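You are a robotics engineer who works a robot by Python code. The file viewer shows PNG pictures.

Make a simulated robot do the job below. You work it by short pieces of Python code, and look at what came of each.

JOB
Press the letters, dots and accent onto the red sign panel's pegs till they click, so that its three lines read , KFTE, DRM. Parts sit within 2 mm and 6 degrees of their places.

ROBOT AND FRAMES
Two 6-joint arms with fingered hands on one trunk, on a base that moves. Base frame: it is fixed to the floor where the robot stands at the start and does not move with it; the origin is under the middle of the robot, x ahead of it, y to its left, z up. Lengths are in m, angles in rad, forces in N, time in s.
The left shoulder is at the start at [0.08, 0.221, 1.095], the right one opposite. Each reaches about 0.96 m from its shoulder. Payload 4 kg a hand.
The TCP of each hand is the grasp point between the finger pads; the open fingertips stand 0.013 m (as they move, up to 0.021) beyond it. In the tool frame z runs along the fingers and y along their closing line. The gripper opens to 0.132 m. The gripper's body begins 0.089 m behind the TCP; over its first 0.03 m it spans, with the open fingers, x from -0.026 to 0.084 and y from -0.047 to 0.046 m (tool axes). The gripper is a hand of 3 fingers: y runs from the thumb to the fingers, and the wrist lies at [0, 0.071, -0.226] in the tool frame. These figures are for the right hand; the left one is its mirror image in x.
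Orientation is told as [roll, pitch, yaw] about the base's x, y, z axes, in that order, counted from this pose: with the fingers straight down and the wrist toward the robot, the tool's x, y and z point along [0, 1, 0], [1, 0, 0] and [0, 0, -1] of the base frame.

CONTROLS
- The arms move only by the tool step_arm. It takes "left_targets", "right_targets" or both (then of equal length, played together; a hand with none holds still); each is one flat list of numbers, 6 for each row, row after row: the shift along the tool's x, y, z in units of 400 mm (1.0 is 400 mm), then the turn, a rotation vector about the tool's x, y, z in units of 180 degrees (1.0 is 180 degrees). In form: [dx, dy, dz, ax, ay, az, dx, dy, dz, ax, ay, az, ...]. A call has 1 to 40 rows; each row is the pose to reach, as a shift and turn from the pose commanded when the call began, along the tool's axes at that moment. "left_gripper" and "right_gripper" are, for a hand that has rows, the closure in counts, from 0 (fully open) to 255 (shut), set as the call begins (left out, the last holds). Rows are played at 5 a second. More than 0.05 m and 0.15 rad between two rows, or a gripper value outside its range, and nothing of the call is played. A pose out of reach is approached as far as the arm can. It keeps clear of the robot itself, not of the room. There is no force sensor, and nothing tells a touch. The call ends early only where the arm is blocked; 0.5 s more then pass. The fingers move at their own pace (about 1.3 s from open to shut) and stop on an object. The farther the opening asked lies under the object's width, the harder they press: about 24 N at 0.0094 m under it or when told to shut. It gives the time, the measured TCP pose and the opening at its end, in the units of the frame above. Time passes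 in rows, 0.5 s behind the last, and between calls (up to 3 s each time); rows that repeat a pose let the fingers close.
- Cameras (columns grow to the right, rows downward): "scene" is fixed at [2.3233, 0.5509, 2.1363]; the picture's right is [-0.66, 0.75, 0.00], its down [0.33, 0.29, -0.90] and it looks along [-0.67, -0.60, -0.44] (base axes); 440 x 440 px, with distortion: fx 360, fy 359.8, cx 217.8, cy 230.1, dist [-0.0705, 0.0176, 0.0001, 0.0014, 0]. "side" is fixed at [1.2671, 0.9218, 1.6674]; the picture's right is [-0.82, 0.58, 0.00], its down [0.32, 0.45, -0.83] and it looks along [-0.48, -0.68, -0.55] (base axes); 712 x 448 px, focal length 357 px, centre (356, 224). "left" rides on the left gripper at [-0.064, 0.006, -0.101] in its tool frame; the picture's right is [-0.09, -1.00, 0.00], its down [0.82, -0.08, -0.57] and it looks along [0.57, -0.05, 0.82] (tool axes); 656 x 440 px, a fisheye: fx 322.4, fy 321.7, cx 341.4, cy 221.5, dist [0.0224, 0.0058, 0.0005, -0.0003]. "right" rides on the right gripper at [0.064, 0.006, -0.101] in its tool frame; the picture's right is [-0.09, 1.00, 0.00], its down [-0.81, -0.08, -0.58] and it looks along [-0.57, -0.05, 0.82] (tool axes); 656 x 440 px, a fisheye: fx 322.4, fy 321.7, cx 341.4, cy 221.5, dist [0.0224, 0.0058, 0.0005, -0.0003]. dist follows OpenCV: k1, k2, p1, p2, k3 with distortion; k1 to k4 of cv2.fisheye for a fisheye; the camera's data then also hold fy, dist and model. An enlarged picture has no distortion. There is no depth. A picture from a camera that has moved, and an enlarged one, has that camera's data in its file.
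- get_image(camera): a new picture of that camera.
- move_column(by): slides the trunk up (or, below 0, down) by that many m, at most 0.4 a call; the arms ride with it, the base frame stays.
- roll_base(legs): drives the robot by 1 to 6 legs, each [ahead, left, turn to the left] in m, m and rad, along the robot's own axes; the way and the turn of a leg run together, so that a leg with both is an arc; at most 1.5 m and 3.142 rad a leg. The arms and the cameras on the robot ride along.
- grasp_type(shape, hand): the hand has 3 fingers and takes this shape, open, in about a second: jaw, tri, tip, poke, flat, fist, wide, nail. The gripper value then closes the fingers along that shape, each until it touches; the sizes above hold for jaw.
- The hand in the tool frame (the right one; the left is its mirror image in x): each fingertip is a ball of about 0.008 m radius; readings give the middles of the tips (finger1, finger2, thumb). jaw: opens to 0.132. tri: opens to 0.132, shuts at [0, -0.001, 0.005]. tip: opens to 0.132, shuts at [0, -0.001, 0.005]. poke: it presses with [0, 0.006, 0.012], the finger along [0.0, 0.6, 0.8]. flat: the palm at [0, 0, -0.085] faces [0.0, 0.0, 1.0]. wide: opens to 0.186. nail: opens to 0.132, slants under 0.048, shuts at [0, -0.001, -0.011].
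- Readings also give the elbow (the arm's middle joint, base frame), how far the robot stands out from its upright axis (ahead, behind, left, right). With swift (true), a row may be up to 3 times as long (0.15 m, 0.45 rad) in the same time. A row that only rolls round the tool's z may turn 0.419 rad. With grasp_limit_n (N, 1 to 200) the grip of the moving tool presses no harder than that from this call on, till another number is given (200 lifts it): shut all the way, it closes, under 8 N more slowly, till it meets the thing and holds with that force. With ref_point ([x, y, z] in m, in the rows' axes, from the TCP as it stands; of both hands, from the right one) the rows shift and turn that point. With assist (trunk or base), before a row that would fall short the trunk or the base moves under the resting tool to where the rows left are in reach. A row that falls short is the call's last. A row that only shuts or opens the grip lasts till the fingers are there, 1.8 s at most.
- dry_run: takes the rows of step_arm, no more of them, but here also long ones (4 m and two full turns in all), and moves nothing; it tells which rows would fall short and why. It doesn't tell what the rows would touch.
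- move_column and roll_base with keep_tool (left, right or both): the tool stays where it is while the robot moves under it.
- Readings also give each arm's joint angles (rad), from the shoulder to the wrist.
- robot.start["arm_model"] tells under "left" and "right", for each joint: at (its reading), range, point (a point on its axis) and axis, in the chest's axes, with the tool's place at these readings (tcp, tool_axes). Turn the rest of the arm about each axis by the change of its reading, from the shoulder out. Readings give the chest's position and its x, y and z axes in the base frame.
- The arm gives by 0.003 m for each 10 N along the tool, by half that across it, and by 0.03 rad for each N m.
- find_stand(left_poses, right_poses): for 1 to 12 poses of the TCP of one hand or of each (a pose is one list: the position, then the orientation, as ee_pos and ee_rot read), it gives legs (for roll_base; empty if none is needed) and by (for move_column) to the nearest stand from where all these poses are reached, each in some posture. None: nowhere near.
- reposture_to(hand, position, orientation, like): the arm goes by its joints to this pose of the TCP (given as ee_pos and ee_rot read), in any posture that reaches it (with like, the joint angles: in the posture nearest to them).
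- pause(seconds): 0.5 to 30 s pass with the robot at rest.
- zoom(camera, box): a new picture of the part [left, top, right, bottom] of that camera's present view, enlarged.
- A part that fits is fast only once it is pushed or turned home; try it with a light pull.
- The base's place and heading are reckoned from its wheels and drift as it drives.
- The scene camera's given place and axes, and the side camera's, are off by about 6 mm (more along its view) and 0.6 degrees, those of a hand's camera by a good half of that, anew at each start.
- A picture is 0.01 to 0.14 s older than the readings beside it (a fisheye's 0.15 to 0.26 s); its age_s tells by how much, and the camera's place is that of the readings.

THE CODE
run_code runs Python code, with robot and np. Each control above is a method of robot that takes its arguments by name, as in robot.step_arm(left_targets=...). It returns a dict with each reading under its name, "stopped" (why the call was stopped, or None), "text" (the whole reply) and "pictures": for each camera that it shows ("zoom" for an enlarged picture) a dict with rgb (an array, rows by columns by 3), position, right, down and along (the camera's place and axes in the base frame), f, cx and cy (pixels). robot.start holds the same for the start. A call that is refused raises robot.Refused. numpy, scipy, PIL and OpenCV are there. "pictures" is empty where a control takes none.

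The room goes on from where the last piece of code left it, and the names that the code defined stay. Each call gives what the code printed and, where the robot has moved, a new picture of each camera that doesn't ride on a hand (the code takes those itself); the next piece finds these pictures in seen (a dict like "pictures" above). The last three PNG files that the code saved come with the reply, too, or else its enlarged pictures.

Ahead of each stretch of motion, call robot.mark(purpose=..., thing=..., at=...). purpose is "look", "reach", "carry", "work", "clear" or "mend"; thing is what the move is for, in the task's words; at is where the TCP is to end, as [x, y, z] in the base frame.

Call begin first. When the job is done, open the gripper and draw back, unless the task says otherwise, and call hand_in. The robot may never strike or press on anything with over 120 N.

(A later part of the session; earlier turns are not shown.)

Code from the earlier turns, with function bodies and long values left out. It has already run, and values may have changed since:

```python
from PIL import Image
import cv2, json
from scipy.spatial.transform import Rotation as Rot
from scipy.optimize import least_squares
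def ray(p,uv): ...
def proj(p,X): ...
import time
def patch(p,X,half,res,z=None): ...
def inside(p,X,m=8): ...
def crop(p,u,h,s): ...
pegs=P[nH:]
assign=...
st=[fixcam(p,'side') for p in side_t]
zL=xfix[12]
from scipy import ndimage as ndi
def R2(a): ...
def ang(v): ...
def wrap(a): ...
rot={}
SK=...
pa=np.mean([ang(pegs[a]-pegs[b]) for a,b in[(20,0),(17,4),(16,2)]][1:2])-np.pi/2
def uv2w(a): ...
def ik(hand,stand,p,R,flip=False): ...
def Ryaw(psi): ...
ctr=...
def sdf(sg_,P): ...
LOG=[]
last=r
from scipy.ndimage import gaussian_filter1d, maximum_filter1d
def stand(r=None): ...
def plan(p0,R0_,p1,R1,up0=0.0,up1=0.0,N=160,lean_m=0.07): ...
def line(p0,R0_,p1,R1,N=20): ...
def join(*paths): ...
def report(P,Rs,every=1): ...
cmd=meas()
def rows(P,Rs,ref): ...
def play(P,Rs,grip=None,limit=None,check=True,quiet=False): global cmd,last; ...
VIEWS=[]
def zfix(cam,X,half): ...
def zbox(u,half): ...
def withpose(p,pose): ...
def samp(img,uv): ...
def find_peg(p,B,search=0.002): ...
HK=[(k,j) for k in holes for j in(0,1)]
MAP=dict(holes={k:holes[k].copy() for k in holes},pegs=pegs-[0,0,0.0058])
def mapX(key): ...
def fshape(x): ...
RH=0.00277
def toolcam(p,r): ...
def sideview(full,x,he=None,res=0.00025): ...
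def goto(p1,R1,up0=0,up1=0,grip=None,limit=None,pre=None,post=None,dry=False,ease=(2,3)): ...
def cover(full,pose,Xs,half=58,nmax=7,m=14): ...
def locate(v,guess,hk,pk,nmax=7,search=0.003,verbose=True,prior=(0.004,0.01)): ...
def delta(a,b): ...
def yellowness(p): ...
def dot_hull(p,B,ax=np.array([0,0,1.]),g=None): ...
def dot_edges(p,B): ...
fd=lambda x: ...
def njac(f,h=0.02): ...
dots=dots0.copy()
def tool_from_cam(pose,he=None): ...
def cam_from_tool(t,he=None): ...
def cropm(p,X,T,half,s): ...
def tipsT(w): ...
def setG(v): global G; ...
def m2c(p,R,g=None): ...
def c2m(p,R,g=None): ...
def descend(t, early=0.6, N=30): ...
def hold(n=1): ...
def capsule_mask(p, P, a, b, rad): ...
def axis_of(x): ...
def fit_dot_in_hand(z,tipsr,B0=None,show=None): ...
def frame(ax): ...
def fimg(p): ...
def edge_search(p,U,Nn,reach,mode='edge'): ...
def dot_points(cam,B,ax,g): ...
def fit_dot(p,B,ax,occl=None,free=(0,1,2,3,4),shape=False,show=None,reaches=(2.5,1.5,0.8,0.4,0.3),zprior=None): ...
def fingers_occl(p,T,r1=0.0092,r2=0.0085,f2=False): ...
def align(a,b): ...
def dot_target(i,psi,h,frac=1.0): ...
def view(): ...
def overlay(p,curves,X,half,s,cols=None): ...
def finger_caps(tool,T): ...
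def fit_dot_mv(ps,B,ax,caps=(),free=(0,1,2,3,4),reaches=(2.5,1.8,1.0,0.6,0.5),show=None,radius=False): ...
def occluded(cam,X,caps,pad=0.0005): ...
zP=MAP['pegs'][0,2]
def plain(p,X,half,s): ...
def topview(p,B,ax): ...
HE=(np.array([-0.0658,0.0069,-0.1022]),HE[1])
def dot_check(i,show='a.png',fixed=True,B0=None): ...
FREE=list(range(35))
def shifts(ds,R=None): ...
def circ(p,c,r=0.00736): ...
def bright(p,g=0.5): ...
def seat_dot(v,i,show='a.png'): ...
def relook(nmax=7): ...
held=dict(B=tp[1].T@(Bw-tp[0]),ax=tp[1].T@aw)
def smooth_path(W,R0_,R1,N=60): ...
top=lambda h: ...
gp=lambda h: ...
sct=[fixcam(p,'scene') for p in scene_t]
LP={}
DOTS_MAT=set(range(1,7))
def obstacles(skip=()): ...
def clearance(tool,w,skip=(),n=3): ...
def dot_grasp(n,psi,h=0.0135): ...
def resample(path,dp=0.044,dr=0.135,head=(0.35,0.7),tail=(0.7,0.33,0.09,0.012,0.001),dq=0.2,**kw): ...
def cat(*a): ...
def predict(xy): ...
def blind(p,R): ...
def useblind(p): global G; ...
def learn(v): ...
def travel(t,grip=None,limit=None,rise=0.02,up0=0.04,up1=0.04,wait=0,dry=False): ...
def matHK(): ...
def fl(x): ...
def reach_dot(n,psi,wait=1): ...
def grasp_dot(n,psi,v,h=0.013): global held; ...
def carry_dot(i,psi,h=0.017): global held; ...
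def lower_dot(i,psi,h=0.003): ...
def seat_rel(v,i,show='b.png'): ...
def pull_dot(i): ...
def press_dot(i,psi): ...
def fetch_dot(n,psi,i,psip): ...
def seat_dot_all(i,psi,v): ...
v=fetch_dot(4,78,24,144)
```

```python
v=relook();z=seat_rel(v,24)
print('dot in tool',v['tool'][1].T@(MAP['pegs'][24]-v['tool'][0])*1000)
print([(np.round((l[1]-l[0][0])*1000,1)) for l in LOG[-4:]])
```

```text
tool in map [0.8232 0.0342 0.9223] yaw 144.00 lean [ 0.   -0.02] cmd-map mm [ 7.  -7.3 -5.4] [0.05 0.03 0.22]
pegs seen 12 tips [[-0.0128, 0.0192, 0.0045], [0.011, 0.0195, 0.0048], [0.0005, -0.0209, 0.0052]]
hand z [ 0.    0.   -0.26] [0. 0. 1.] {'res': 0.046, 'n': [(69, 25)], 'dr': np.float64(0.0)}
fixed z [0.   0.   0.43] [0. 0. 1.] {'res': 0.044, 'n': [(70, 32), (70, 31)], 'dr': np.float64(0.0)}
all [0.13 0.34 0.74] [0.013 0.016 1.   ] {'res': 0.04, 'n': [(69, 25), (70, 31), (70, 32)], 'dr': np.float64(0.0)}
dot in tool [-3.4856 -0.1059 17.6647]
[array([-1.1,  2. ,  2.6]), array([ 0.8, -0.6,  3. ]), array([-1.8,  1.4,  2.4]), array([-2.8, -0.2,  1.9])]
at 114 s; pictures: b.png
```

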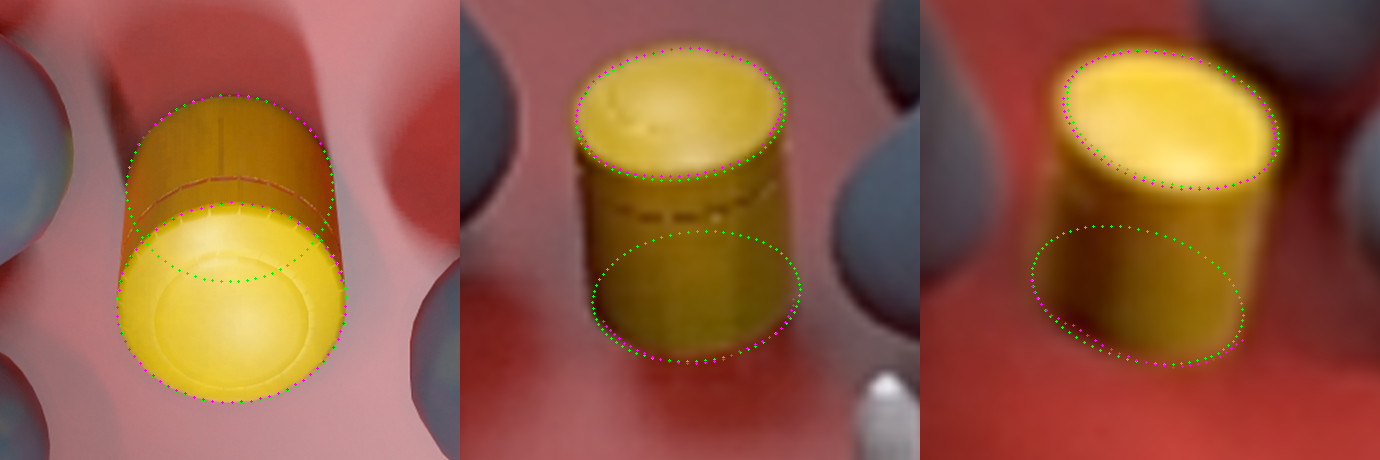

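```python
HIST=[]
_play=play
def play(P,Rs,grip=None,limit=None,check=True,quiet=False):
    r=_play(P,Rs,grip,limit,check,quiet);HIST.append((np.array(P),np.array(Rs),stand(r),r['clock']));return r
def travel(t,grip=None,limit=None,rise=0.02,up0=0.04,up1=0.03,wait=0,dry=False,drop=0.012):
    pre=line(cmd[0],cmd[1],cmd[0]+[0,0,rise],cmd[1],N=6);post=line(t[0]+[0,0,drop],t[1],t[0],t[1],N=6)
    path=join(pre,plan(pre[0][-1],cmd[1],post[0][0],t[1],up0,up1),post)
    rs=resample(path,head=(0.2,0.5,0.8),tail=(0.7,0.4,0.2,0.08,0.012,0.001))
    if wait: rs=cat((np.array([cmd[0]+[0,0,0.0003*(i+1)] for i in range(wait)]),[cmd[1]]*wait),rs)
    if dry: report(*rs,2);print(robot.dry_run(left_targets=rows(*rs,cmd))['text'][:400] if len(rs[0])<=40 else 'long');return
    if len(rs[0])>40:
        play(rs[0][:30],rs[1][:30],grip,limit);return play(rs[0][30:],rs[1][30:])
    return play(*rs,grip,limit)
z=pull_dot(24)
assert z[1]<0.9
v=reach_dot(5,68)
```

```text
rows 5 stopped None t 116.5 pos [0.8293 0.0277 0.9231] err mm [-0.9  0.8  1.7] rot err [-0.12 -0.1  -0.06] w 0.0053 chest 1.4398
tool in map [0.824  0.0347 0.9228] yaw 144.02 lean [-0.01  0.03] cmd-map mm [ 6.2 -7.8 -1.4] [ 0.06 -0.03  0.2 ]
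pegs seen 10 tips [[-0.0121, 0.0104, 0.0053], [0.0117, 0.008, 0.0048], [0.0007, -0.0141, 0.0044]]
hand z [ 0.    0.   -0.18] [0. 0. 1.] {'res': 0.083, 'n': [(48, 14)], 'dr': np.float64(0.0)}
fixed z [0.   0.   0.42] [0. 0. 1.] {'res': 0.049, 'n': [(54, 22), (57, 31)], 'dr': np.float64(0.0)}
all [0.13 0.25 0.79] [0.008 0.031 0.999] {'res': 0.034, 'n': [(47, 14), (54, 22), (62, 32)], 'dr': np.float64(0.0)}
rows 26 stopped None t 123.4 pos [ 0.4407 -0.6514  0.9328] err mm [-0.8 -0.2  0.2] rot err [0.1  0.08 0.12] w 0.0222 chest 1.4402
seen U2.0:0.07 U2.1:0.05 U1.1:0.10 G.0:0.07 G.1:0.08
tool in map [ 0.4391 -0.6391  0.9351] yaw 68.00 lean [0.1  0.14] cmd-map mm [  2.4 -12.2  -2.4] [-0.1  -0.14  0.  ]
dot seen off by mm [ 0.07 -0.36  0.  ] {'res': 0.086, 'n': [(69, 25)], 'dr': np.float64(0.0)} hover off by [ 1.1 -2.2 -0.6]
at 123 s; pictures: scene, side, b.png, a.png
```

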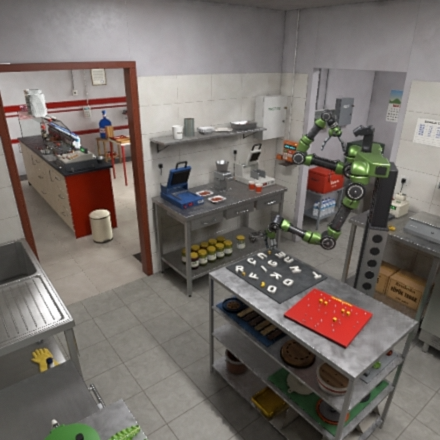

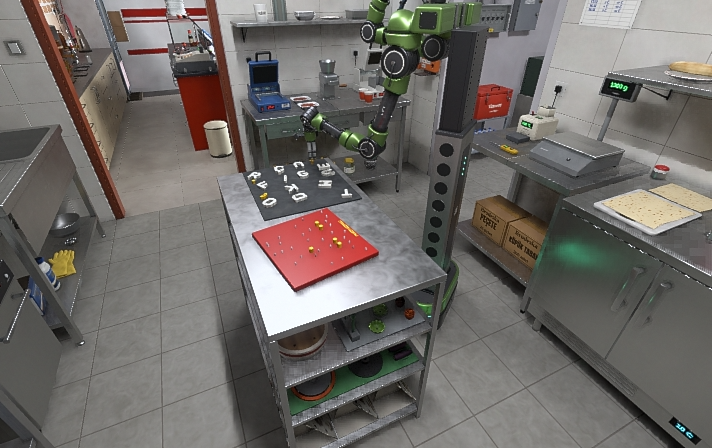

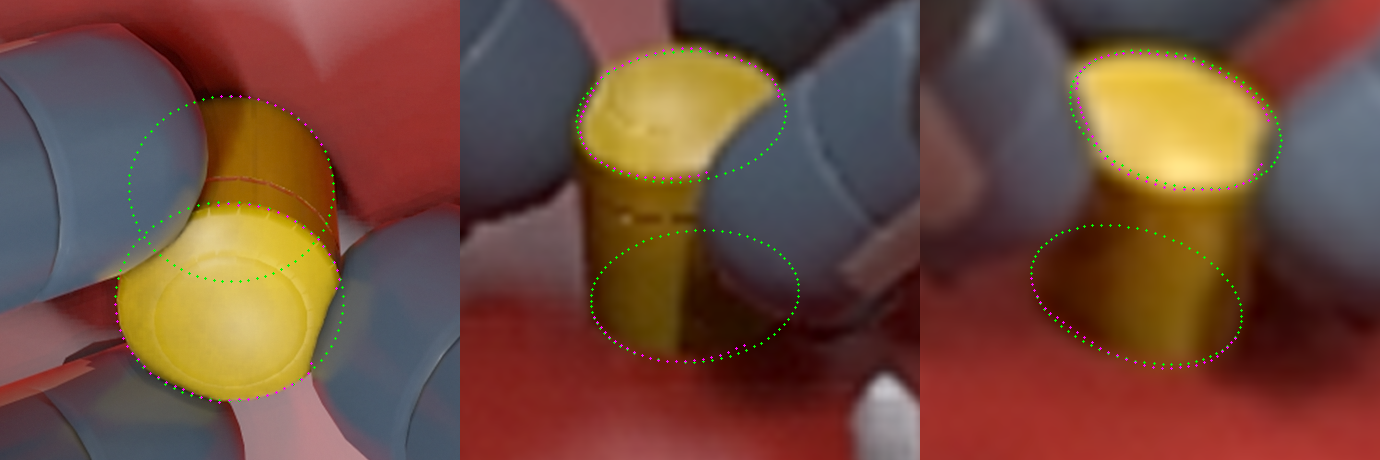

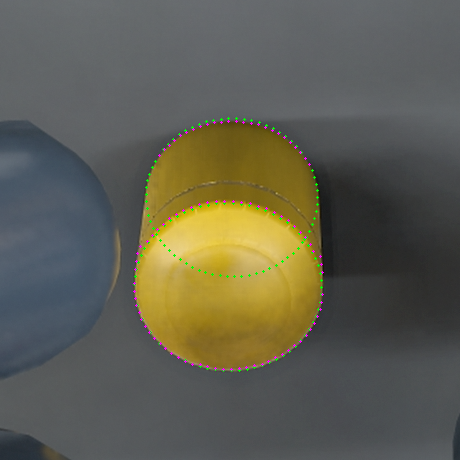

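```python
def grasp_dot(n,psi,v,h=0.0125):
    global held
    dots[n,:2]=v['B'][:2];t=m2c(*dot_grasp(n,psi,h))
    play(*resample(descend(t),dp=0.014,head=(0.6,),tail=(0.5,0.1)),quiet=True)
    r=play(*hold(1),grip=255,limit=4);DOTS_MAT.discard(n)
    w=view();w['dz']=zbox((345,195),55);locate(w,cam_from_tool(c2m(*cmd)),matHK(),FREE,nmax=5,search=0.003,verbose=False,prior=(0.003,0.004));setG(w);tp=w['tool']
    ps=[withpose(w['dz'],w['pose']),zfix('side',dots[n],37),zfix('scene',dots[n],36)]
    B,a,info=fit_dot_mv(ps,dots[n],np.array([0,0,1.]),finger_caps(tp,r['left_fingertips']),show='a.png')
    held=dict(B=tp[1].T@(B-tp[0]),ax=tp[1].T@a)
    print('off wanted',((tp[0]-dot_grasp(n,psi,h)[0])*1000).round(1),'tips',r['left_fingertips'],'dot in tool',(held['B']*1000).round(2),held['ax'].round(3),info)
def carry_dot(i,psi,h=0.0165):
    global held
    hov=dot_target(i,psi,h);t=blind(*hov)
    print('clear',clearance(dot_target(i,psi,0.002),0.023,[('p',i)],2))
    robot.mark(purpose='carry',thing='dot',at=fl(t[0]-[0,0,h]))
    travel(t,rise=0.025,up0=0.04,up1=0.035)
    useblind(hov[0]);FREE.remove(i)
    v,out=dot_check(i);learn(v);tp=v['tool']
    Bw=(out['hand'][0]*0.25+out['all'][0]*0.75);aw=(out['hand'][1]*0.25+out['all'][1]*0.75);aw/=np.linalg.norm(aw)
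    held=dict(B=tp[1].T@(Bw-tp[0]),ax=tp[1].T@aw);v['rel']=Bw-MAP['pegs'][i];v['dis']=np.linalg.norm((out['hand'][0]-out['all'][0])[:2])
    return v
def seat_dot_all(i,psi,v):
    assert v['dis']<0.001 and v['rel'][2]>0.0125
    assert lower_dot(i,psi)
    press_dot(i,psi)
    vq=view();vq['dz']=zbox((345,195),55)
    B,a,info=fit_dot_mv([withpose(vq['dz'],HE)],np.array([0,0.002,0.0175]),np.array([0,0,-1.]),finger_caps((np.zeros(3),np.eye(3)),last['left_fingertips']),show='a.png');print('before pull',B*1000,a,info)
    assert info['n'][0][0]>50 and abs(B[0])<0.004 and abs(B[1]-0.002)<0.004
    return pull_dot(i)
grasp_dot(5,68,v)
assert abs(held['B'][2]-0.018)<0.004 and abs(held['ax'][2])>0.985
v=carry_dot(25,137)
```

```text
rows 1 stopped None t 125.9 pos [ 0.4369 -0.6485  0.9076] err mm [-3.6  0.9  1.3] rot err [-0.01  0.01  0.24] w 0.0043 chest 1.4402
tool in map [ 0.4379 -0.6356  0.9087] yaw 68.04 lean [ 0.04 -0.1 ] cmd-map mm [  2.6 -13.8  -2.4] [-0.14 -0.04 -0.04]
off wanted [-0.2  1.6 -0. ] tips [[-0.0111, 0.0105, 0.0059], [0.0112, 0.0115, 0.0055], [0.0003, -0.0116, 0.0043]] dot in tool [ 0.17  2.22 16.57] [-0.076  0.092 -0.993] {'res': 0.062, 'n': [(50, 12), (9, 30), (6, 16)], 'dr': np.float64(0.0)}
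clear [(6.5, ('D', 24), 'th'), (7.0, ('p', 23), 'f2')]
rows 25 stopped None t 131.8 pos [0.8312 0.0568 0.9354] err mm [-1.2  1.8  0.8] rot err [-0.04  0.01 -0.15] w 0.0054 chest 1.4391
tool in map [0.8273 0.0647 0.9367] yaw 136.84 lean [6.8  0.84] cmd-map mm [ 5.1 -9.8 -2.1] [0.01 0.03 0.16]
hand rel peg [-0.1   1.62 16.11] [-0.007 -0.05   0.999] in tool [-0.39  2.17 16.31] {'res': 0.03, 'n': [(48, 12)], 'dr': np.float64(0.0)}
all rel peg [ 0.51  2.05 18.23] [ 0.001 -0.045  0.999] in tool [-1.28  2.21 14.26] {'res': 0.066, 'n': [(43, 12), (47, 14), (59, 29)], 'dr': np.float64(0.0)}
pegs seen 16 tips [[-0.0114, 0.0107, 0.0051], [0.0114, 0.0096, 0.0049], [0.0003, -0.0116, 0.0043]]
at 132 s; pictures: scene, side, a.png
```

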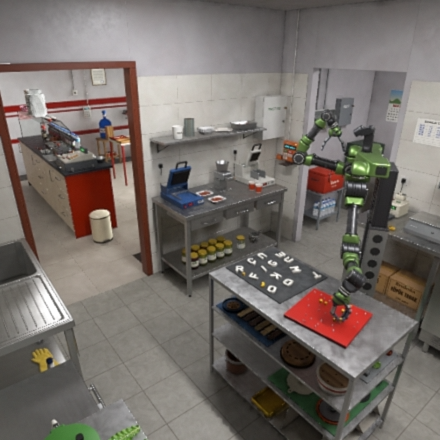

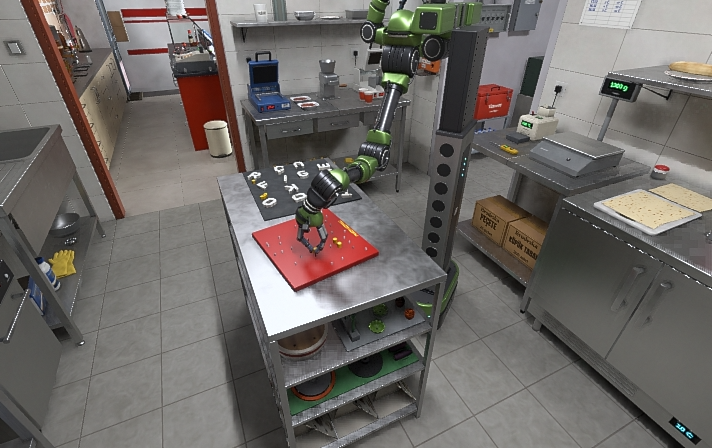

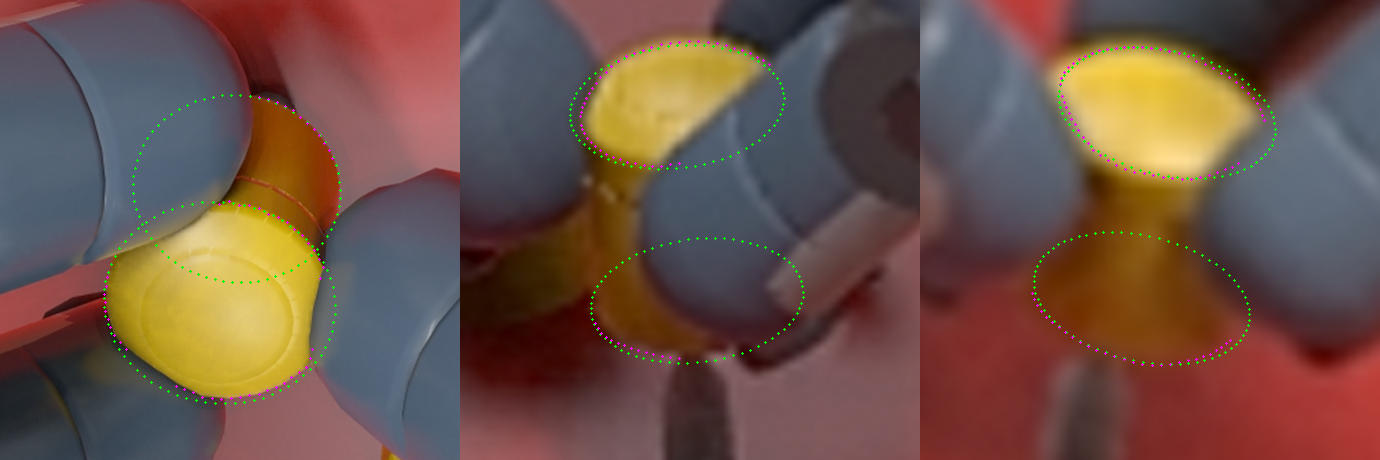

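```python
tp=v['tool'];held['B']=tp[1].T@(MAP['pegs'][25]+np.array([0.15,1.8,17.0])/1000-tp[0])
z=seat_dot_all(25,137,v)
```

```text
in hand moved mm [-1.02  0.36  1.37] [ 0.065  0.001 -0.998] {'res': 0.028, 'n': [(45, 11)], 'dr': np.float64(0.0)}
before pull [-1.6365  2.7277 17.3003] [-0.0221 -0.0017 -0.9998] {'res': 0.017, 'n': [(69, 25)], 'dr': np.float64(0.0)}
rows 5 stopped None t 140.0 pos [0.8303 0.0551 0.9214] err mm [-2.1 -0.6 -1.2] rot err [0.1  0.1  0.12] w 0.0019 chest 1.44
tool in map [0.8269 0.0632 0.9228] yaw 137.22 lean [0.06 0.1 ] cmd-map mm [ 5.5 -7.5 -0.2] [-0.05 -0.07 -0.05]
pegs seen 19 tips [[-0.0123, 0.0134, 0.006], [0.0119, 0.0091, 0.0056], [0.0002, -0.0107, 0.0043]]
hand z [ 0.    0.   -0.29] [0. 0. 1.] {'res': 0.093, 'n': [(52, 14)], 'dr': np.float64(0.0)}
fixed z [0.   0.   0.39] [0. 0. 1.] {'res': 0.037, 'n': [(52, 18), (57, 32)], 'dr': np.float64(0.0)}
all [0.16 0.29 0.76] [0.016 0.022 1.   ] {'res': 0.033, 'n': [(50, 14), (57, 18), (56, 32)], 'dr': np.float64(0.0)}
at 140 s; pictures: scene, side, a.png, b.png
```

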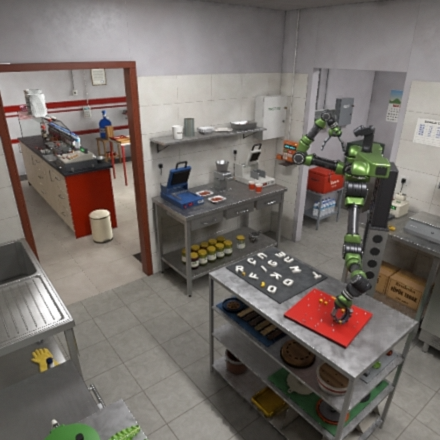

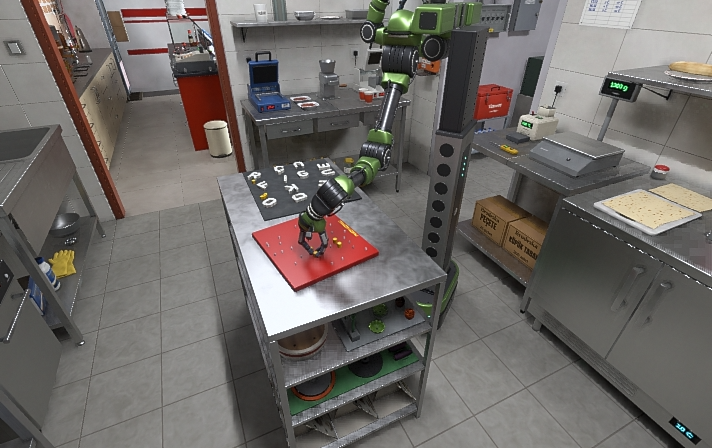

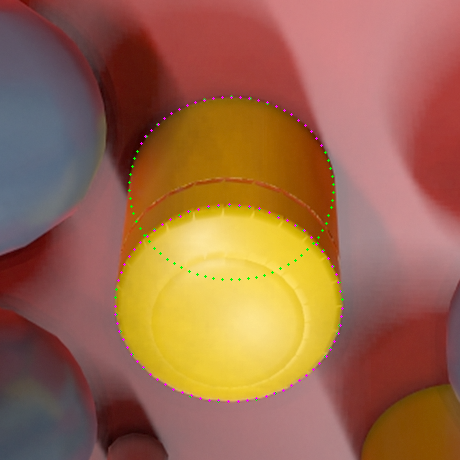

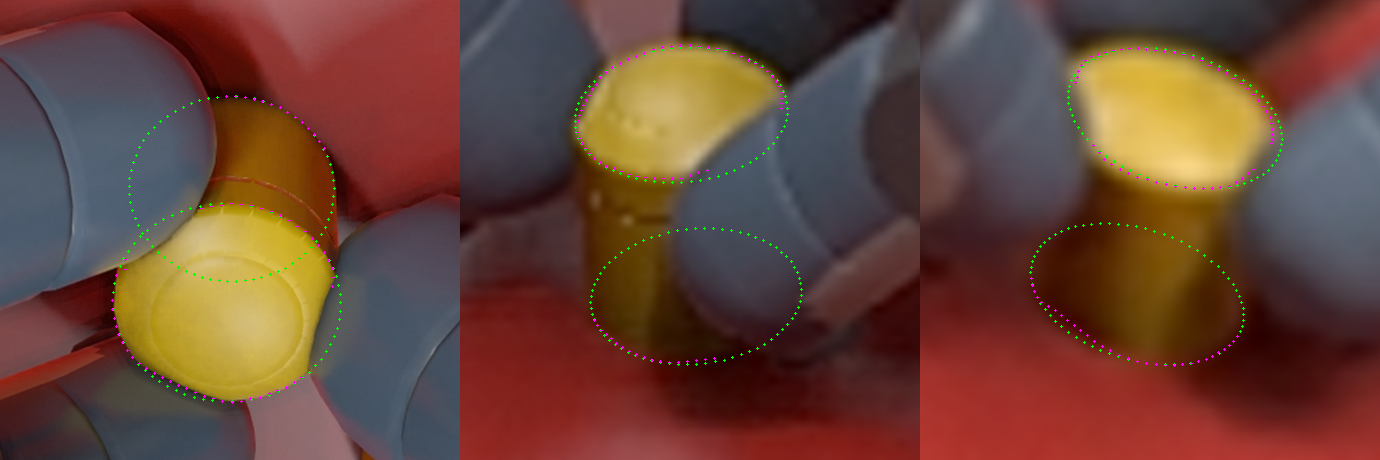

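```python
for psi in(172,176,180):
    R=Ryaw(np.radians(psi));t=(MAP['pegs'][30]+[0,0,0.016]-R@[0,0.002,0],R)
    print(psi,clearance(t,0.023,[('p',30)],2),ik('left',stand(),*blind(*t)))
print(clearance(dot_grasp(6,106),0.023,[('d',6)]))
v=fetch_dot(6,106,30,177)
```

```text
172 [(1.6, ('p', 29), 'f2'), (27.6, ('p', 28), 'f2')] [ 1.4001  0.697   0.8814  0.3181 -0.9461  2.6335]
176 [(3.0, ('p', 29), 'f2'), (28.6, ('p', 28), 'f2')] [ 1.3928  0.6897  0.8943  0.2618 -0.9296  2.7272]
180 [(3.6, ('p', 29), 'f1'), (29.0, ('p', 28), 'f1')] [ 1.3852  0.684   0.9045  0.2028 -0.9161  2.8229]
[(10.7, 'F', 'f1'), (15.0, 'R', 'th'), (102.9, 'br', 'f1')]
rows 23 stopped None t 145.9 pos [ 0.7828 -0.6132  0.9331] err mm [-1.1 -0.9  0.3] rot err [ 0.16 -0.13  0.05] w 0.0236 chest 1.4391
seen F.0:0.08 R.1:0.11 br.0:0.08 br.1:0.05 O.1:0.08 U1.0:0.09 U1.1:0.10 C.0:0.08 C.1:0.02
tool in map [ 0.7801 -0.601   0.9359] yaw 106.05 lean [ 0.3  -0.12] cmd-map mm [  3.8 -11.3  -3.1] [-0.3   0.12 -0.05]
dot seen off by mm [ 0.03 -0.21  0.  ] {'res': 0.042, 'n': [(69, 24)], 'dr': np.float64(0.0)} hover off by [ 0.5 -2.   0.2]
rows 1 stopped None t 148.3 pos [ 0.7813 -0.6105  0.9059] err mm [-2.   0.1  0.3] rot err [-0.11 -0.12  0.22] w 0.0061 chest 1.4391
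tool in map [ 0.7786 -0.5981  0.9082] yaw 105.93 lean [-0.09  0.04] cmd-map mm [  4.8 -12.4  -2.6] [-0.22  0.07  0.02]
off wanted [-1.   1.1 -0.5] tips [[-0.0122, 0.0112, 0.0045], [0.0117, 0.0108, 0.005], [0.0002, -0.0119, 0.0039]] dot in tool [-0.39  1.97 16.07] [-0.003  0.007 -1.   ] {'res': 0.044, 'n': [(63, 13), (6, 17), (48, 13)], 'dr': np.float64(0.0)}
clear [(4.5, ('p', 29), 'f2'), (30.4, ('p', 28), 'f2')]
rows 21 stopped None t 152.6 pos [ 0.9421 -0.0256  0.9366] err mm [-1.3  0.5  2.2] rot err [ 0.17 -0.19 -0.01] w 0.006 chest 1.4393
tool in map [ 0.9378 -0.0184  0.9384] yaw 176.99 lean [0.28 0.24] cmd-map mm [ 5.6 -7.8 -4. ] [-0.1   0.16  0.01]
hand rel peg [-0.26 -1.39 17.69] [-0.049 -0.004  0.999] in tool [-0.62  1.63 16.06] {'res': 0.041, 'n': [(57, 14)], 'dr': np.float64(0.0)}
all rel peg [-0.33 -1.18 17.99] [-0.042 -0.008  0.999] in tool [-0.82  1.72 15.76] {'res': 0.062, 'n': [(57, 13), (64, 29), (50, 17)], 'dr': np.float64(0.0)}
pegs seen 14 tips [[-0.0122, 0.0112, 0.0045], [0.0116, 0.0099, 0.0045], [0.0002, -0.0119, 0.0039]]
at 153 s; pictures: scene, side, a.png
```

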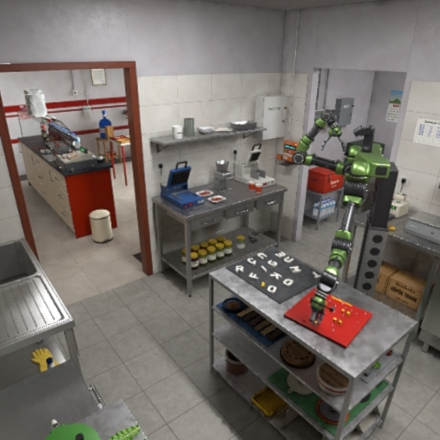

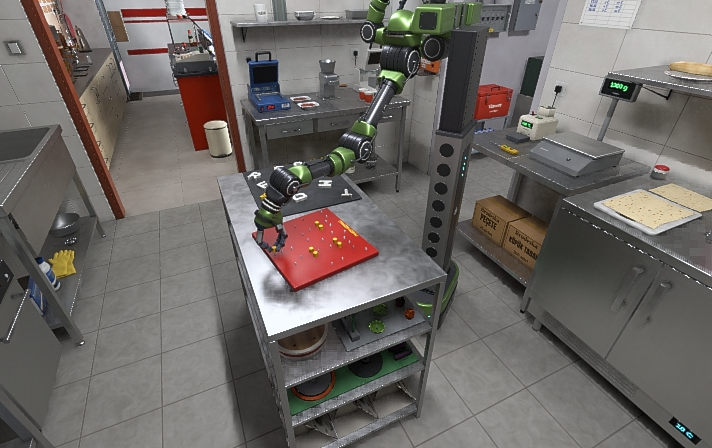

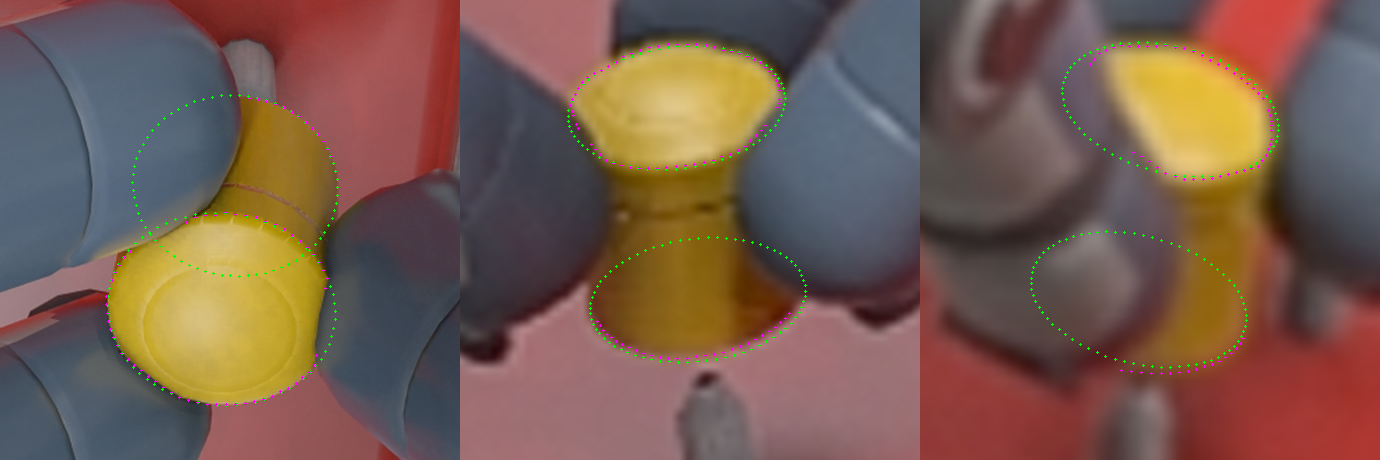

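```python
z=seat_dot_all(30,177,v)
```

```text
in hand moved mm [ 0.04 -0.3  -0.1 ] [-0.007  0.048 -0.999] {'res': 0.045, 'n': [(58, 15)], 'dr': np.float64(0.0)}
before pull [ 0.4684  1.9302 14.305 ] [-0.0182  0.0089 -0.9998] {'res': 0.016, 'n': [(69, 26)], 'dr': np.float64(0.0)}
rows 5 stopped None t 160.4 pos [ 0.9414 -0.0236  0.9213] err mm [-2.6  0.4  0.7] rot err [ 0.23  0.06 -0.02] w 0.0045 chest 1.4393
tool in map [ 0.9379 -0.0153  0.9213] yaw 176.94 lean [-0.05  0.34] cmd-map mm [ 6.1 -8.7 -0.7] [-0.05 -0.18  0.07]
pegs seen 7 tips [[-0.0122, 0.0073, 0.0053], [0.0122, 0.0114, 0.0059], [-0.0002, -0.0133, 0.0035]]
hand z [ 0.    0.   -0.23] [0. 0. 1.] {'res': 0.084, 'n': [(55, 6)], 'dr': np.float64(0.0)}
fixed z [0.   0.   0.53] [0. 0. 1.] {'res': 0.059, 'n': [(56, 21), (42, 14)], 'dr': np.float64(0.0)}
all [0.12 0.58 0.86] [-0.001  0.011  1.   ] {'res': 0.058, 'n': [(55, 6), (56, 21), (43, 15)], 'dr': np.float64(0.0)}
at 160 s; pictures: scene, side, a.png, b.png
```

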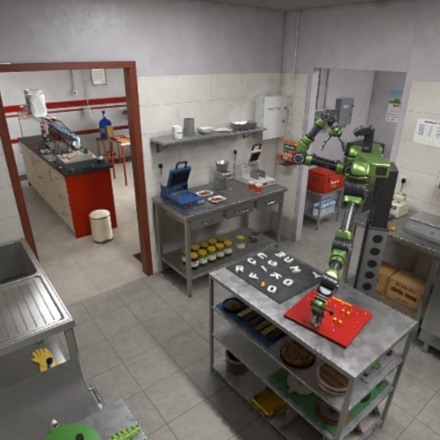

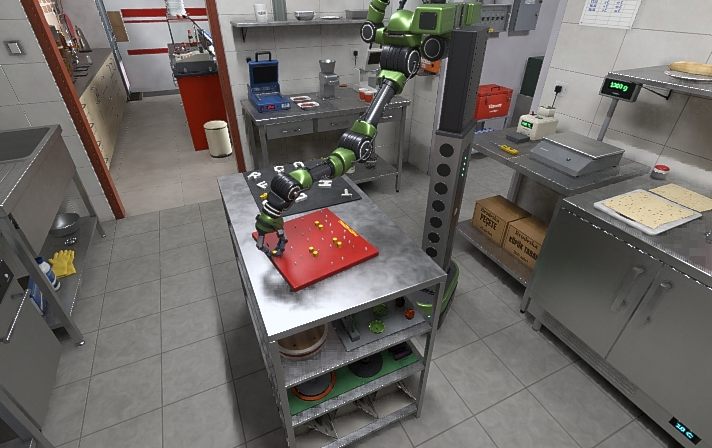

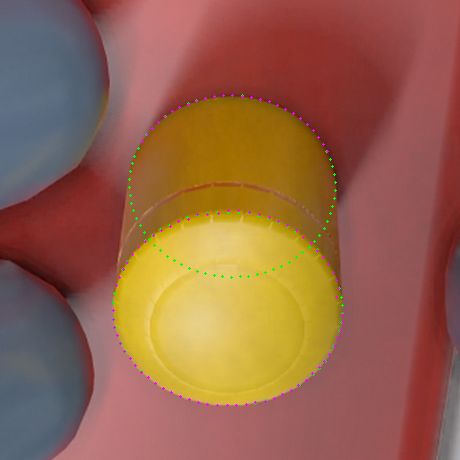

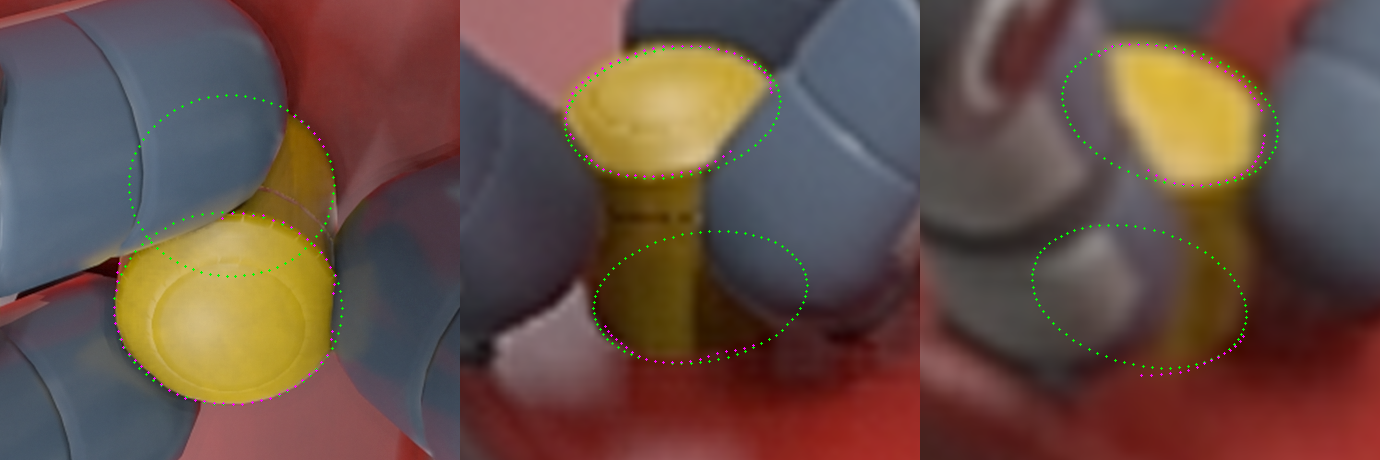

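```python
from scipy.sparse import lil_matrix
def bundle(views,sig0=0.00025):
    keys=sorted({o[0] for v in views for o in v['ob']},key=str);idx={k:i for i,k in enumerate(keys)}
    X0=np.array([MAP0(k) for k in keys]);nv=len(views);nk=len(keys);ish=np.array([k[0]=='h' for k in keys])
    sg=np.array([0.001 if k in(('p',33),('p',34),('h','T',0),('h','T',1)) else sig0 for k in keys])
    vi=np.array([n for n,v in enumerate(views) for o in v['ob']]);ki=np.array([idx[o[0]] for v in views for o in v['ob']]);D=np.array([o[1] for v in views for o in v['ob']])
    C0=np.array([v['pose'][0] for v in views]);Rr0=np.array([v['pose'][1] for v in views])
    def un(x):
        X=X0+np.c_[x[:2*nk].reshape(-1,2),ish*x[-1]]/1000;a=x[2*nk:-1].reshape(-1,6);return X,C0+a[:,:3]/1000,Rot.from_rotvec(a[:,3:]/200).as_matrix()@Rr0,a
    def f(x):
        X,Cc,Rr,a=un(x);c=np.einsum('ni,nij->nj',X[ki]-Cc[vi],Rr[vi]);L=np.linalg.norm(c,axis=1)[:,None]
        return np.r_[((c/L-D)*np.minimum(L,0.16)/np.where(ish[ki],0.00005,0.00008)[:,None]).ravel(),(x[:2*nk].reshape(-1,2)/1000/sg[:,None]).ravel(),a.ravel()/3,x[-1]/0.5]
    n=2*nk+6*nv+1;m=3*len(D);Sp=lil_matrix((m+n,n),dtype=int)
    for j in range(len(D)):
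        Sp[3*j:3*j+3,2*ki[j]:2*ki[j]+2]=1;Sp[3*j:3*j+3,2*nk+6*vi[j]:2*nk+6*vi[j]+6]=1;Sp[3*j:3*j+3,n-1]=1
    for j in range(n):Sp[m+j,j]=1
    x=np.zeros(n)
    from scipy.optimize._numdiff import approx_derivative
    for it in range(6):
        r=f(x);J=approx_derivative(f,x,abs_step=1e-3,sparsity=Sp).toarray();w=1/np.sqrt(1+(r/2)**2);w[m:]=1
        x=x-np.linalg.lstsq(J*w[:,None],r*w,rcond=None)[0]
    X,Cc,Rr,a=un(x);r=f(x);print('views',nv,'obs',len(D),'median res',np.median(np.linalg.norm(r[:m].reshape(-1,3),axis=1)),'dz holes',x[-1])
    return keys,X,X0,Cc,Rr,np.bincount(ki)
_M0={('p',i):MAP['pegs'][i]+[0,0,0.006] for i in range(35)};_M0.update({('h',k,j):MAP['holes'][k][j].copy() for k,j in HK})
MAP0=lambda k:_M0[k]
vs=[v for v in VIEWS if len(v.get('ob',[]))>=5]
keys,X,X0,Cc,Rr,cn=bundle(vs)
print(' '.join('%s:(%.2f,%.2f)x%d'%(''.join(map(str,k[1:])),*((a-b)[:2]*1000),c) for k,a,b,c in zip(keys,X,X0,cn)))
```

```text
views 39 obs 469 median res 0.37365020240166097 dz holes 0.012527685806063149
C0:(-0.04,0.27)x3 C1:(-0.04,0.12)x2 D0:(0.00,-0.38)x2 D1:(-0.04,-0.26)x3 E0:(0.05,-0.06)x1 E1:(-0.06,-0.16)x1 F0:(0.04,0.09)x6 F1:(-0.09,0.16)x3 G0:(0.06,0.06)x5 G1:(0.02,-0.01)x6 I0:(0.03,-0.02)x3 I1:(0.04,0.08)x3 K0:(-0.00,-0.07)x4 K1:(-0.02,-0.02)x4 M0:(-0.01,-0.12)x2 M1:(0.05,-0.04)x3 O0:(-0.17,0.02)x4 O1:(0.03,-0.10)x5 R1:(-0.11,0.24)x3 U10:(-0.18,-0.05)x3 U11:(-0.01,-0.03)x6 U20:(-0.15,-0.20)x5 U21:(-0.10,-0.21)x4 br0:(-0.16,0.20)x5 br1:(-0.05,0.13)x8 0:(-0.14,-0.05)x14 1:(-0.10,0.03)x14 10:(0.11,0.04)x11 11:(0.03,-0.05)x8 12:(-0.02,-0.09)x7 13:(0.03,-0.12)x3 14:(0.04,-0.04)x5 16:(-0.00,-0.09)x14 17:(-0.04,-0.14)x14 18:(-0.06,-0.11)x16 19:(-0.08,-0.14)x14 2:(-0.01,0.03)x19 20:(-0.07,-0.21)x4 21:(-0.04,-0.14)x4 22:(-0.04,-0.12)x4 23:(0.07,0.01)x18 24:(0.04,0.00)x20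 25:(0.08,-0.08)x23 26:(0.12,-0.07)x6 27:(0.13,-0.00)x3 28:(0.09,0.13)x6 29:(0.15,0.17)x5 3:(-0.03,0.20)x21 30:(0.13,0.10)x4 31:(0.09,0.22)x5 32:(0.11,0.19)x4 33:(-0.12,0.53)x8 34:(0.18,-0.28)x8 4:(0.04,0.04)x16 5:(0.08,0.13)x18 6:(-0.01,0.11)x5 7:(0.12,0.23)x18 8:(0.07,0.06)x12 9:(0.01,0.14)x24
at 160 s; pictures: none, as the robot has not moved
```

```python
for k_,x_ in zip(keys,X):
    if k_[0]=='p': MAP['pegs'][k_[1],:2]=x_[:2]
    else: MAP['holes'][k_[1]][k_[2],:2]=x_[:2]
for v_,c_,r_ in zip(vs,Cc,Rr): v_['pose']=(c_,r_);v_['tool']=tool_from_cam(v_['pose'])
pegs[:,:2]=MAP['pegs'][:,:2]
for k in('O','I'): assign[k]=assign[k][::-1]
TH=0.0138;zS=zP-0.0002   # letter thickness; seat level as the hand camera sees it
def frame3(a): # letter axes (u,v,up) in the map
    M=np.eye(3);M[:2,:2]=uv2w(a);return M
L={}
for k,(i,j) in assign.items():
    h=MAP['holes'][k];rot[k]=wrap(ang(pegs[j]-pegs[i])-ang(h[1]-h[0]));pl=pegs[28,:2]+uv2w(pa)@np.array(ctr[k])/1000
    c=h.mean(0)[:2]+R2(-rot[k])@(pl-(pegs[i]+pegs[j])[:2]/2);LP[k]=(c,pa-rot[k],pl)
    sk=SK[k[0] if k in('U1','U2') else k];nodes=sorted({n for l in sk for n in l});ed=np.array([(nodes.index(l[a]),nodes.index(l[a+1])) for l in sk for a in range(len(l)-1)])
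    L[k]=dict(nodes=np.array(nodes,float),n0=np.array(nodes,float),ed=ed,r=5.75,holes=(h[:,:2]-c)@uv2w(pa-rot[k])*1000,mat=(np.r_[c,zL],frame3(pa-rot[k])),goal=(np.r_[pl,zS+TH],frame3(pa)))
    print(k,round(np.degrees(rot[k]),1),round((np.linalg.norm(pegs[j]-pegs[i])-np.linalg.norm(h[1]-h[0]))*1000,2),end=' | ')
def segs(k): return L[k]['nodes'][L[k]['ed']]
def outline(k,step=1.2):
    S=segs(k);r=L[k]['r'];P=[];N=[]
    for a,b in S:
        d=b-a;l=np.linalg.norm(d);d=d/l;n=np.array([-d[1],d[0]]);t=np.arange(step/2,l,step)
        for s_ in(1,-1): P.append(a+t[:,None]*d+s_*r*n);N.append(np.tile(s_*n,(len(t),1)))
    for a in L[k]['nodes']:
        t=np.arange(0,2*np.pi,step/r);n=np.c_[np.cos(t),np.sin(t)];P.append(a+r*n);N.append(n)
    P=np.vstack(P);N=np.vstack(N);ok=(sdf(S,P)[0]+6-r>-0.003)&(sdf(S,P+1.5*N)[0]+6-r>1.45)
    return P[ok],N[ok]
def hole_pts(k,n=28):
    t=np.linspace(0,2*np.pi,n,endpoint=False);c=np.c_[np.cos(t),np.sin(t)]
    return np.vstack([h+RH*1000*c for h in L[k]['holes']]),np.vstack([-c,-c])
def lworld(pose,P,z=0): return pose[0]+np.c_[P/1000,np.full(len(P),z)]@pose[1].T
def lfimg(p):
    if '_g' not in p: p['_g']=ndi.gaussian_filter(p['rgb'][...,:2].astype(float).mean(2)*0.5+p['rgb'][...,1]*0.5,0.7)
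    return p['_g']
def ledges(p,k,pose,caps,reach):
    Po,No=outline(k);Ph,Nh=hole_pts(k);P=np.vstack([Po,Ph]);N=np.vstack([No,Nh]);ish=np.arange(len(P))>=len(Po)
    X=lworld(pose,P);vd=p['position']-X;Ld=np.linalg.norm(vd,axis=1);vd=vd/Ld[:,None]@pose[1];dep=(X-p['position'])@p['along']
    if dep.min()<0.02: return None
    sc=p['f']/dep.mean()/1000;U=proj(p,X);h_,w_=p['rgb'].shape[:2]
    wall=(vd[:,:2]*N).sum(1)/vd[:,2]*TH*1000   # width of the side wall seen beyond the edge
    vis=(U[:,0]>6)&(U[:,1]>6)&(U[:,0]<w_-7)&(U[:,1]<h_-7)&~((wall>-0.3)&(wall<reach+0.8)&~ish)
    if len(caps): vis&=~occluded(p['position'],X,caps,0.0006)
    if vis.sum()<12: return None
    rr=np.where(ish,min(reach,2.0),reach);kk=np.linspace(-1,1,33);S=P[:,None]+(rr[:,None]*kk)[...,None]*N[:,None]
    I=samp(lfimg(p),proj(p,lworld(pose,S.reshape(-1,2))).reshape(len(P),33,2));stp=rr/16
    Gd=np.clip(-gaussian_filter1d(I,max(0.6,min(4,0.12/stp[0])),axis=1,order=1),0,None)/stp[:,None]
    topv=np.percentile(samp(lfimg(p),proj(p,lworld(pose,(Po-2.2*No)[vis[:len(Po)]]))),60) if vis[:len(Po)].any() else 200
    Gw=Gd*np.clip(np.maximum.accumulate(I,axis=1)*0+np.roll(I,3,1)/topv,0,1)**4
    j=Gw.argmax(1);W=Gd**2*(np.abs(np.arange(33)[None]-j[:,None])*stp[:,None]<=np.maximum(0.25,1.3/sc));e=(W*kk).sum(1)/(W.sum(1)+1e-12)*rr
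    ok=vis&(Gd[np.arange(len(P)),j]*max(0.25,1.5/sc)>6)&(j>0)&(j<32)
    E=P+e[:,None]*N
    return dict(p=p,P=P[ok],N=N[ok],ish=ish[ok],D=ray(p,proj(p,lworld(pose,E[ok]))),sc=sc,E=E[ok],nvis=vis.sum())
def lhit(d,pose):
    o=(d['p']['position']-pose[0])@pose[1];D=d['D']@pose[1];return (o[:2]-D[:,:2]*(o[2]/D[:,2])[:,None])*1000
def camw(sc): return 1.0 if sc>3 else (0.35 if sc>1.2 else 0.2)
def fit_letter(k,ps,pose,caps=(),free=(0,1,2,3,4,5),reaches=(3,2,1.2,0.7,0.5),show=None,capsl=None):
    free=list(free)
    def mv(pose,x): return pose[0]+x[:3]/1000,Rot.from_rotvec(x[3:]/30).as_matrix()@pose[1]
    for reach in reaches:
        data=[d for d in[ledges(p,k,pose,caps,max(reach,0.9 if p['f']/np.linalg.norm(p['position']-pose[0])<3000 else 0)) for p in ps] if d is not None and len(d['P'])]
        if not data: return pose,dict(n=0)
        def f(y):
            x=np.zeros(6);x[free]=y[:len(free)];q=mv(pose,x);out=[]
            for n,d in enumerate(data):
                out.append((((lhit(d,q)-d['P'])*d['N']).sum(1)-y[len(free)+n]*~d['ish'])*camw(d['sc'])*np.where(d['ish'],1.5 if d['sc']>3 else 0.6,1))
            return np.concatenate(out+[x*0.01,y[len(free):]*1.0])
        s=least_squares(f,np.zeros(len(free)+len(data)),jac=njac(f,0.01),loss='soft_l1' if reach>1 else 'cauchy',f_scale=0.1,max_nfev=25)
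        x=np.zeros(6);x[free]=s.x[:len(free)];pose=mv(pose,x)
    if show: show_letter(k,[d['p'] for d in data],pose,show,data)
    res=[round(float(np.median(np.abs(((lhit(d,pose)-d['P'])*d['N']).sum(1)))),2) for d in data]
    return pose,dict(n=[(int((~d['ish']).sum()),int(d['ish'].sum())) for d in data],res=res,grow=s.x[len(free):].round(2))
def show_letter(k,ps,pose,name,data=None,size=520):
    ims=[];Po,_=outline(k,0.8);Ph,_=hole_pts(k)
    for n,p in enumerate(ps):
        u=proj(p,lworld(pose,Po));c=(u.min(0)+u.max(0))/2;half=max((u.max(0)-u.min(0)).max()/2*1.25,10);s_=size/2/half
        im=crop(p,c,half,s_);im=cv2.resize(im,(size,size));q=lambda u:tuple(int(round(a)) for a in(u-c+half)*s_)
        for u in proj(p,lworld(pose,np.vstack([Po,Ph]))):cv2.circle(im,q(u),1,(0,200,0),-1)
        if data:
            for u in proj(p,p['position']+data[n]['D']):cv2.circle(im,q(u),1,(255,0,255),-1)
        ims.append(im)
    Image.fromarray(np.hstack(ims)).save(name)
def fit_shape(k,views,reaches=(2.5,1.5,1.0)):
    l=L[k];pose=l['mat']
    for reach in reaches:
        data=[d for d in[ledges(p,k,pose,c,reach) for p,c in views] if d is not None and len(d['P'])>12]
        E=[d['E'][~d['ish']] for d in data];nn=l['nodes'].size
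        def f(x):
            S=x[:nn].reshape(-1,2)[l['ed']]
            return np.concatenate([(sdf(S,e)[0]+6-l['r']-x[nn+n])*camw(d['sc'])*min(1,d['sc']/8 if d['sc']>3 else 1) for n,(e,d) in enumerate(zip(E,data))]+[(x[:nn]-l['n0'].ravel())*0.01,x[nn:]*0.3])
        s=least_squares(f,np.r_[l['nodes'].ravel(),np.zeros(len(data))],jac=njac(f,0.01),loss='soft_l1',f_scale=0.06,max_nfev=20);l['nodes']=s.x[:nn].reshape(-1,2)
    return data,s.x[nn:]
t0=time.time();tl=[]
for k in L:
    c=L[k]['mat'][0];views=[(p,()) for p in(max(st[:2],key=lambda p:inside(p,c,50)),max(sct,key=lambda p:inside(p,c,45)))]
    data,g=fit_shape(k,views);L[k]['views']=views
    print(k,L[k]['nodes'].round(1).tolist(),g.round(2))
    im,_,_=patch(views[0][0],c,0.045,0.0003)
    for u in lworld(L[k]['mat'],outline(k,0.8)[0]): cv2.circle(im,(int(round((c[1]-u[1])/0.0003+150)),int(round((c[0]-u[0])/0.0003+150))),0,(255,0,0),-1)
    tl.append(im)
tl.append(tl[0]*0);Image.fromarray(np.vstack([np.hstack(tl[i*5:i*5+5]) for i in range(3)])).save('a.png');print(time.time()-t0)
```

```text
D -2.0 0.08 | U2 -176.3 0.02 | R 141.1 0.0 | U1 -78.6 0.03 | M -145.5 0.12 | K -86.6 -0.02 | O 156.3 0.09 | F 74.2 0.01 | T -61.0 0.05 | E 13.6 -0.05 | C 109.4 0.0 | I 114.7 -0.01 | G 95.6 0.09 | br 60.8 -0.3 | D [[-16.8, -25.9], [-16.7, 21.8], [7.9, -25.9], [8.2, 21.9], [17.1, -16.2], [17.1, 13.0]] [0.11 0.16]
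U2 [[-16.4, -17.1], [-16.4, 21.6], [-7.6, -26.0], [8.5, -26.1], [17.4, -16.3], [17.3, 21.8]] [0.03 0.11]
R [[-17.1, -25.8], [-17.0, -2.8], [-17.3, 21.4], [2.2, -2.4], [9.4, 22.2], [9.4, -3.2], [16.7, -25.5], [16.5, 4.2], [16.6, 15.0]] [0.08 0.11]
U1 [[-16.9, -16.3], [-16.9, 21.7], [-8.0, -25.5], [8.3, -25.7], [16.9, -16.7], [16.9, 21.9]] [0.16 0.12]
M [[-20.4, -26.1], [-19.6, 22.3], [-0.0, -4.2], [20.4, -25.9], [20.1, 22.2]] [-0.    0.03]
K [[-16.4, -23.6], [-16.6, 23.3], [-5.9, -0.4], [-6.0, 0.3], [17.2, -24.0], [16.9, 23.3]] [0.15 0.11]
O [[-16.8, -15.2], [-16.7, 14.5], [-8.0, -24.1], [-7.6, 23.6], [8.1, -24.1], [8.0, 23.5], [17.2, -14.9], [17.1, 14.5]] [0.12 0.17]
F [[-17.1, -23.7], [-17.0, 0.2], [-17.0, 24.1], [8.7, 0.1], [16.8, 24.1]] [0.13 0.14]
T [[-17.0, 23.9], [-0.2, -23.3], [-0.2, 23.9], [16.8, 23.9]] [0.13 0.12]
E [[-16.8, -23.8], [-16.9, -0.0], [-16.9, 24.0], [8.2, 0.3], [16.5, -23.7], [16.5, 23.9]] [0.12 0.1 ]
C [[-16.6, -15.0], [-16.7, 15.6], [-7.3, -24.2], [-8.4, 23.8], [-4.9, -38.0], [0.1, -34.0], [1.3, -24.2], [8.5, -23.3], [7.0, 23.8], [16.9, -14.6], [16.9, 15.5]] [-0.05  0.12]
I [[-0.0, -23.5], [-0.1, 23.2]] [0.24 0.18]
G [[-17.2, -14.7], [-17.2, 15.3], [-8.1, -23.8], [-8.5, 23.8], [4.9, -1.7], [7.7, -23.7], [12.5, 24.0], [16.8, -14.7], [16.6, -2.4]] [0.1  0.11]
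br [[-13.8, 2.2], [-6.7, -2.7], [7.0, -2.8], [13.8, 2.0]] [0.12 0.13]
4.698295593261719
at 160 s; pictures: a.png
```

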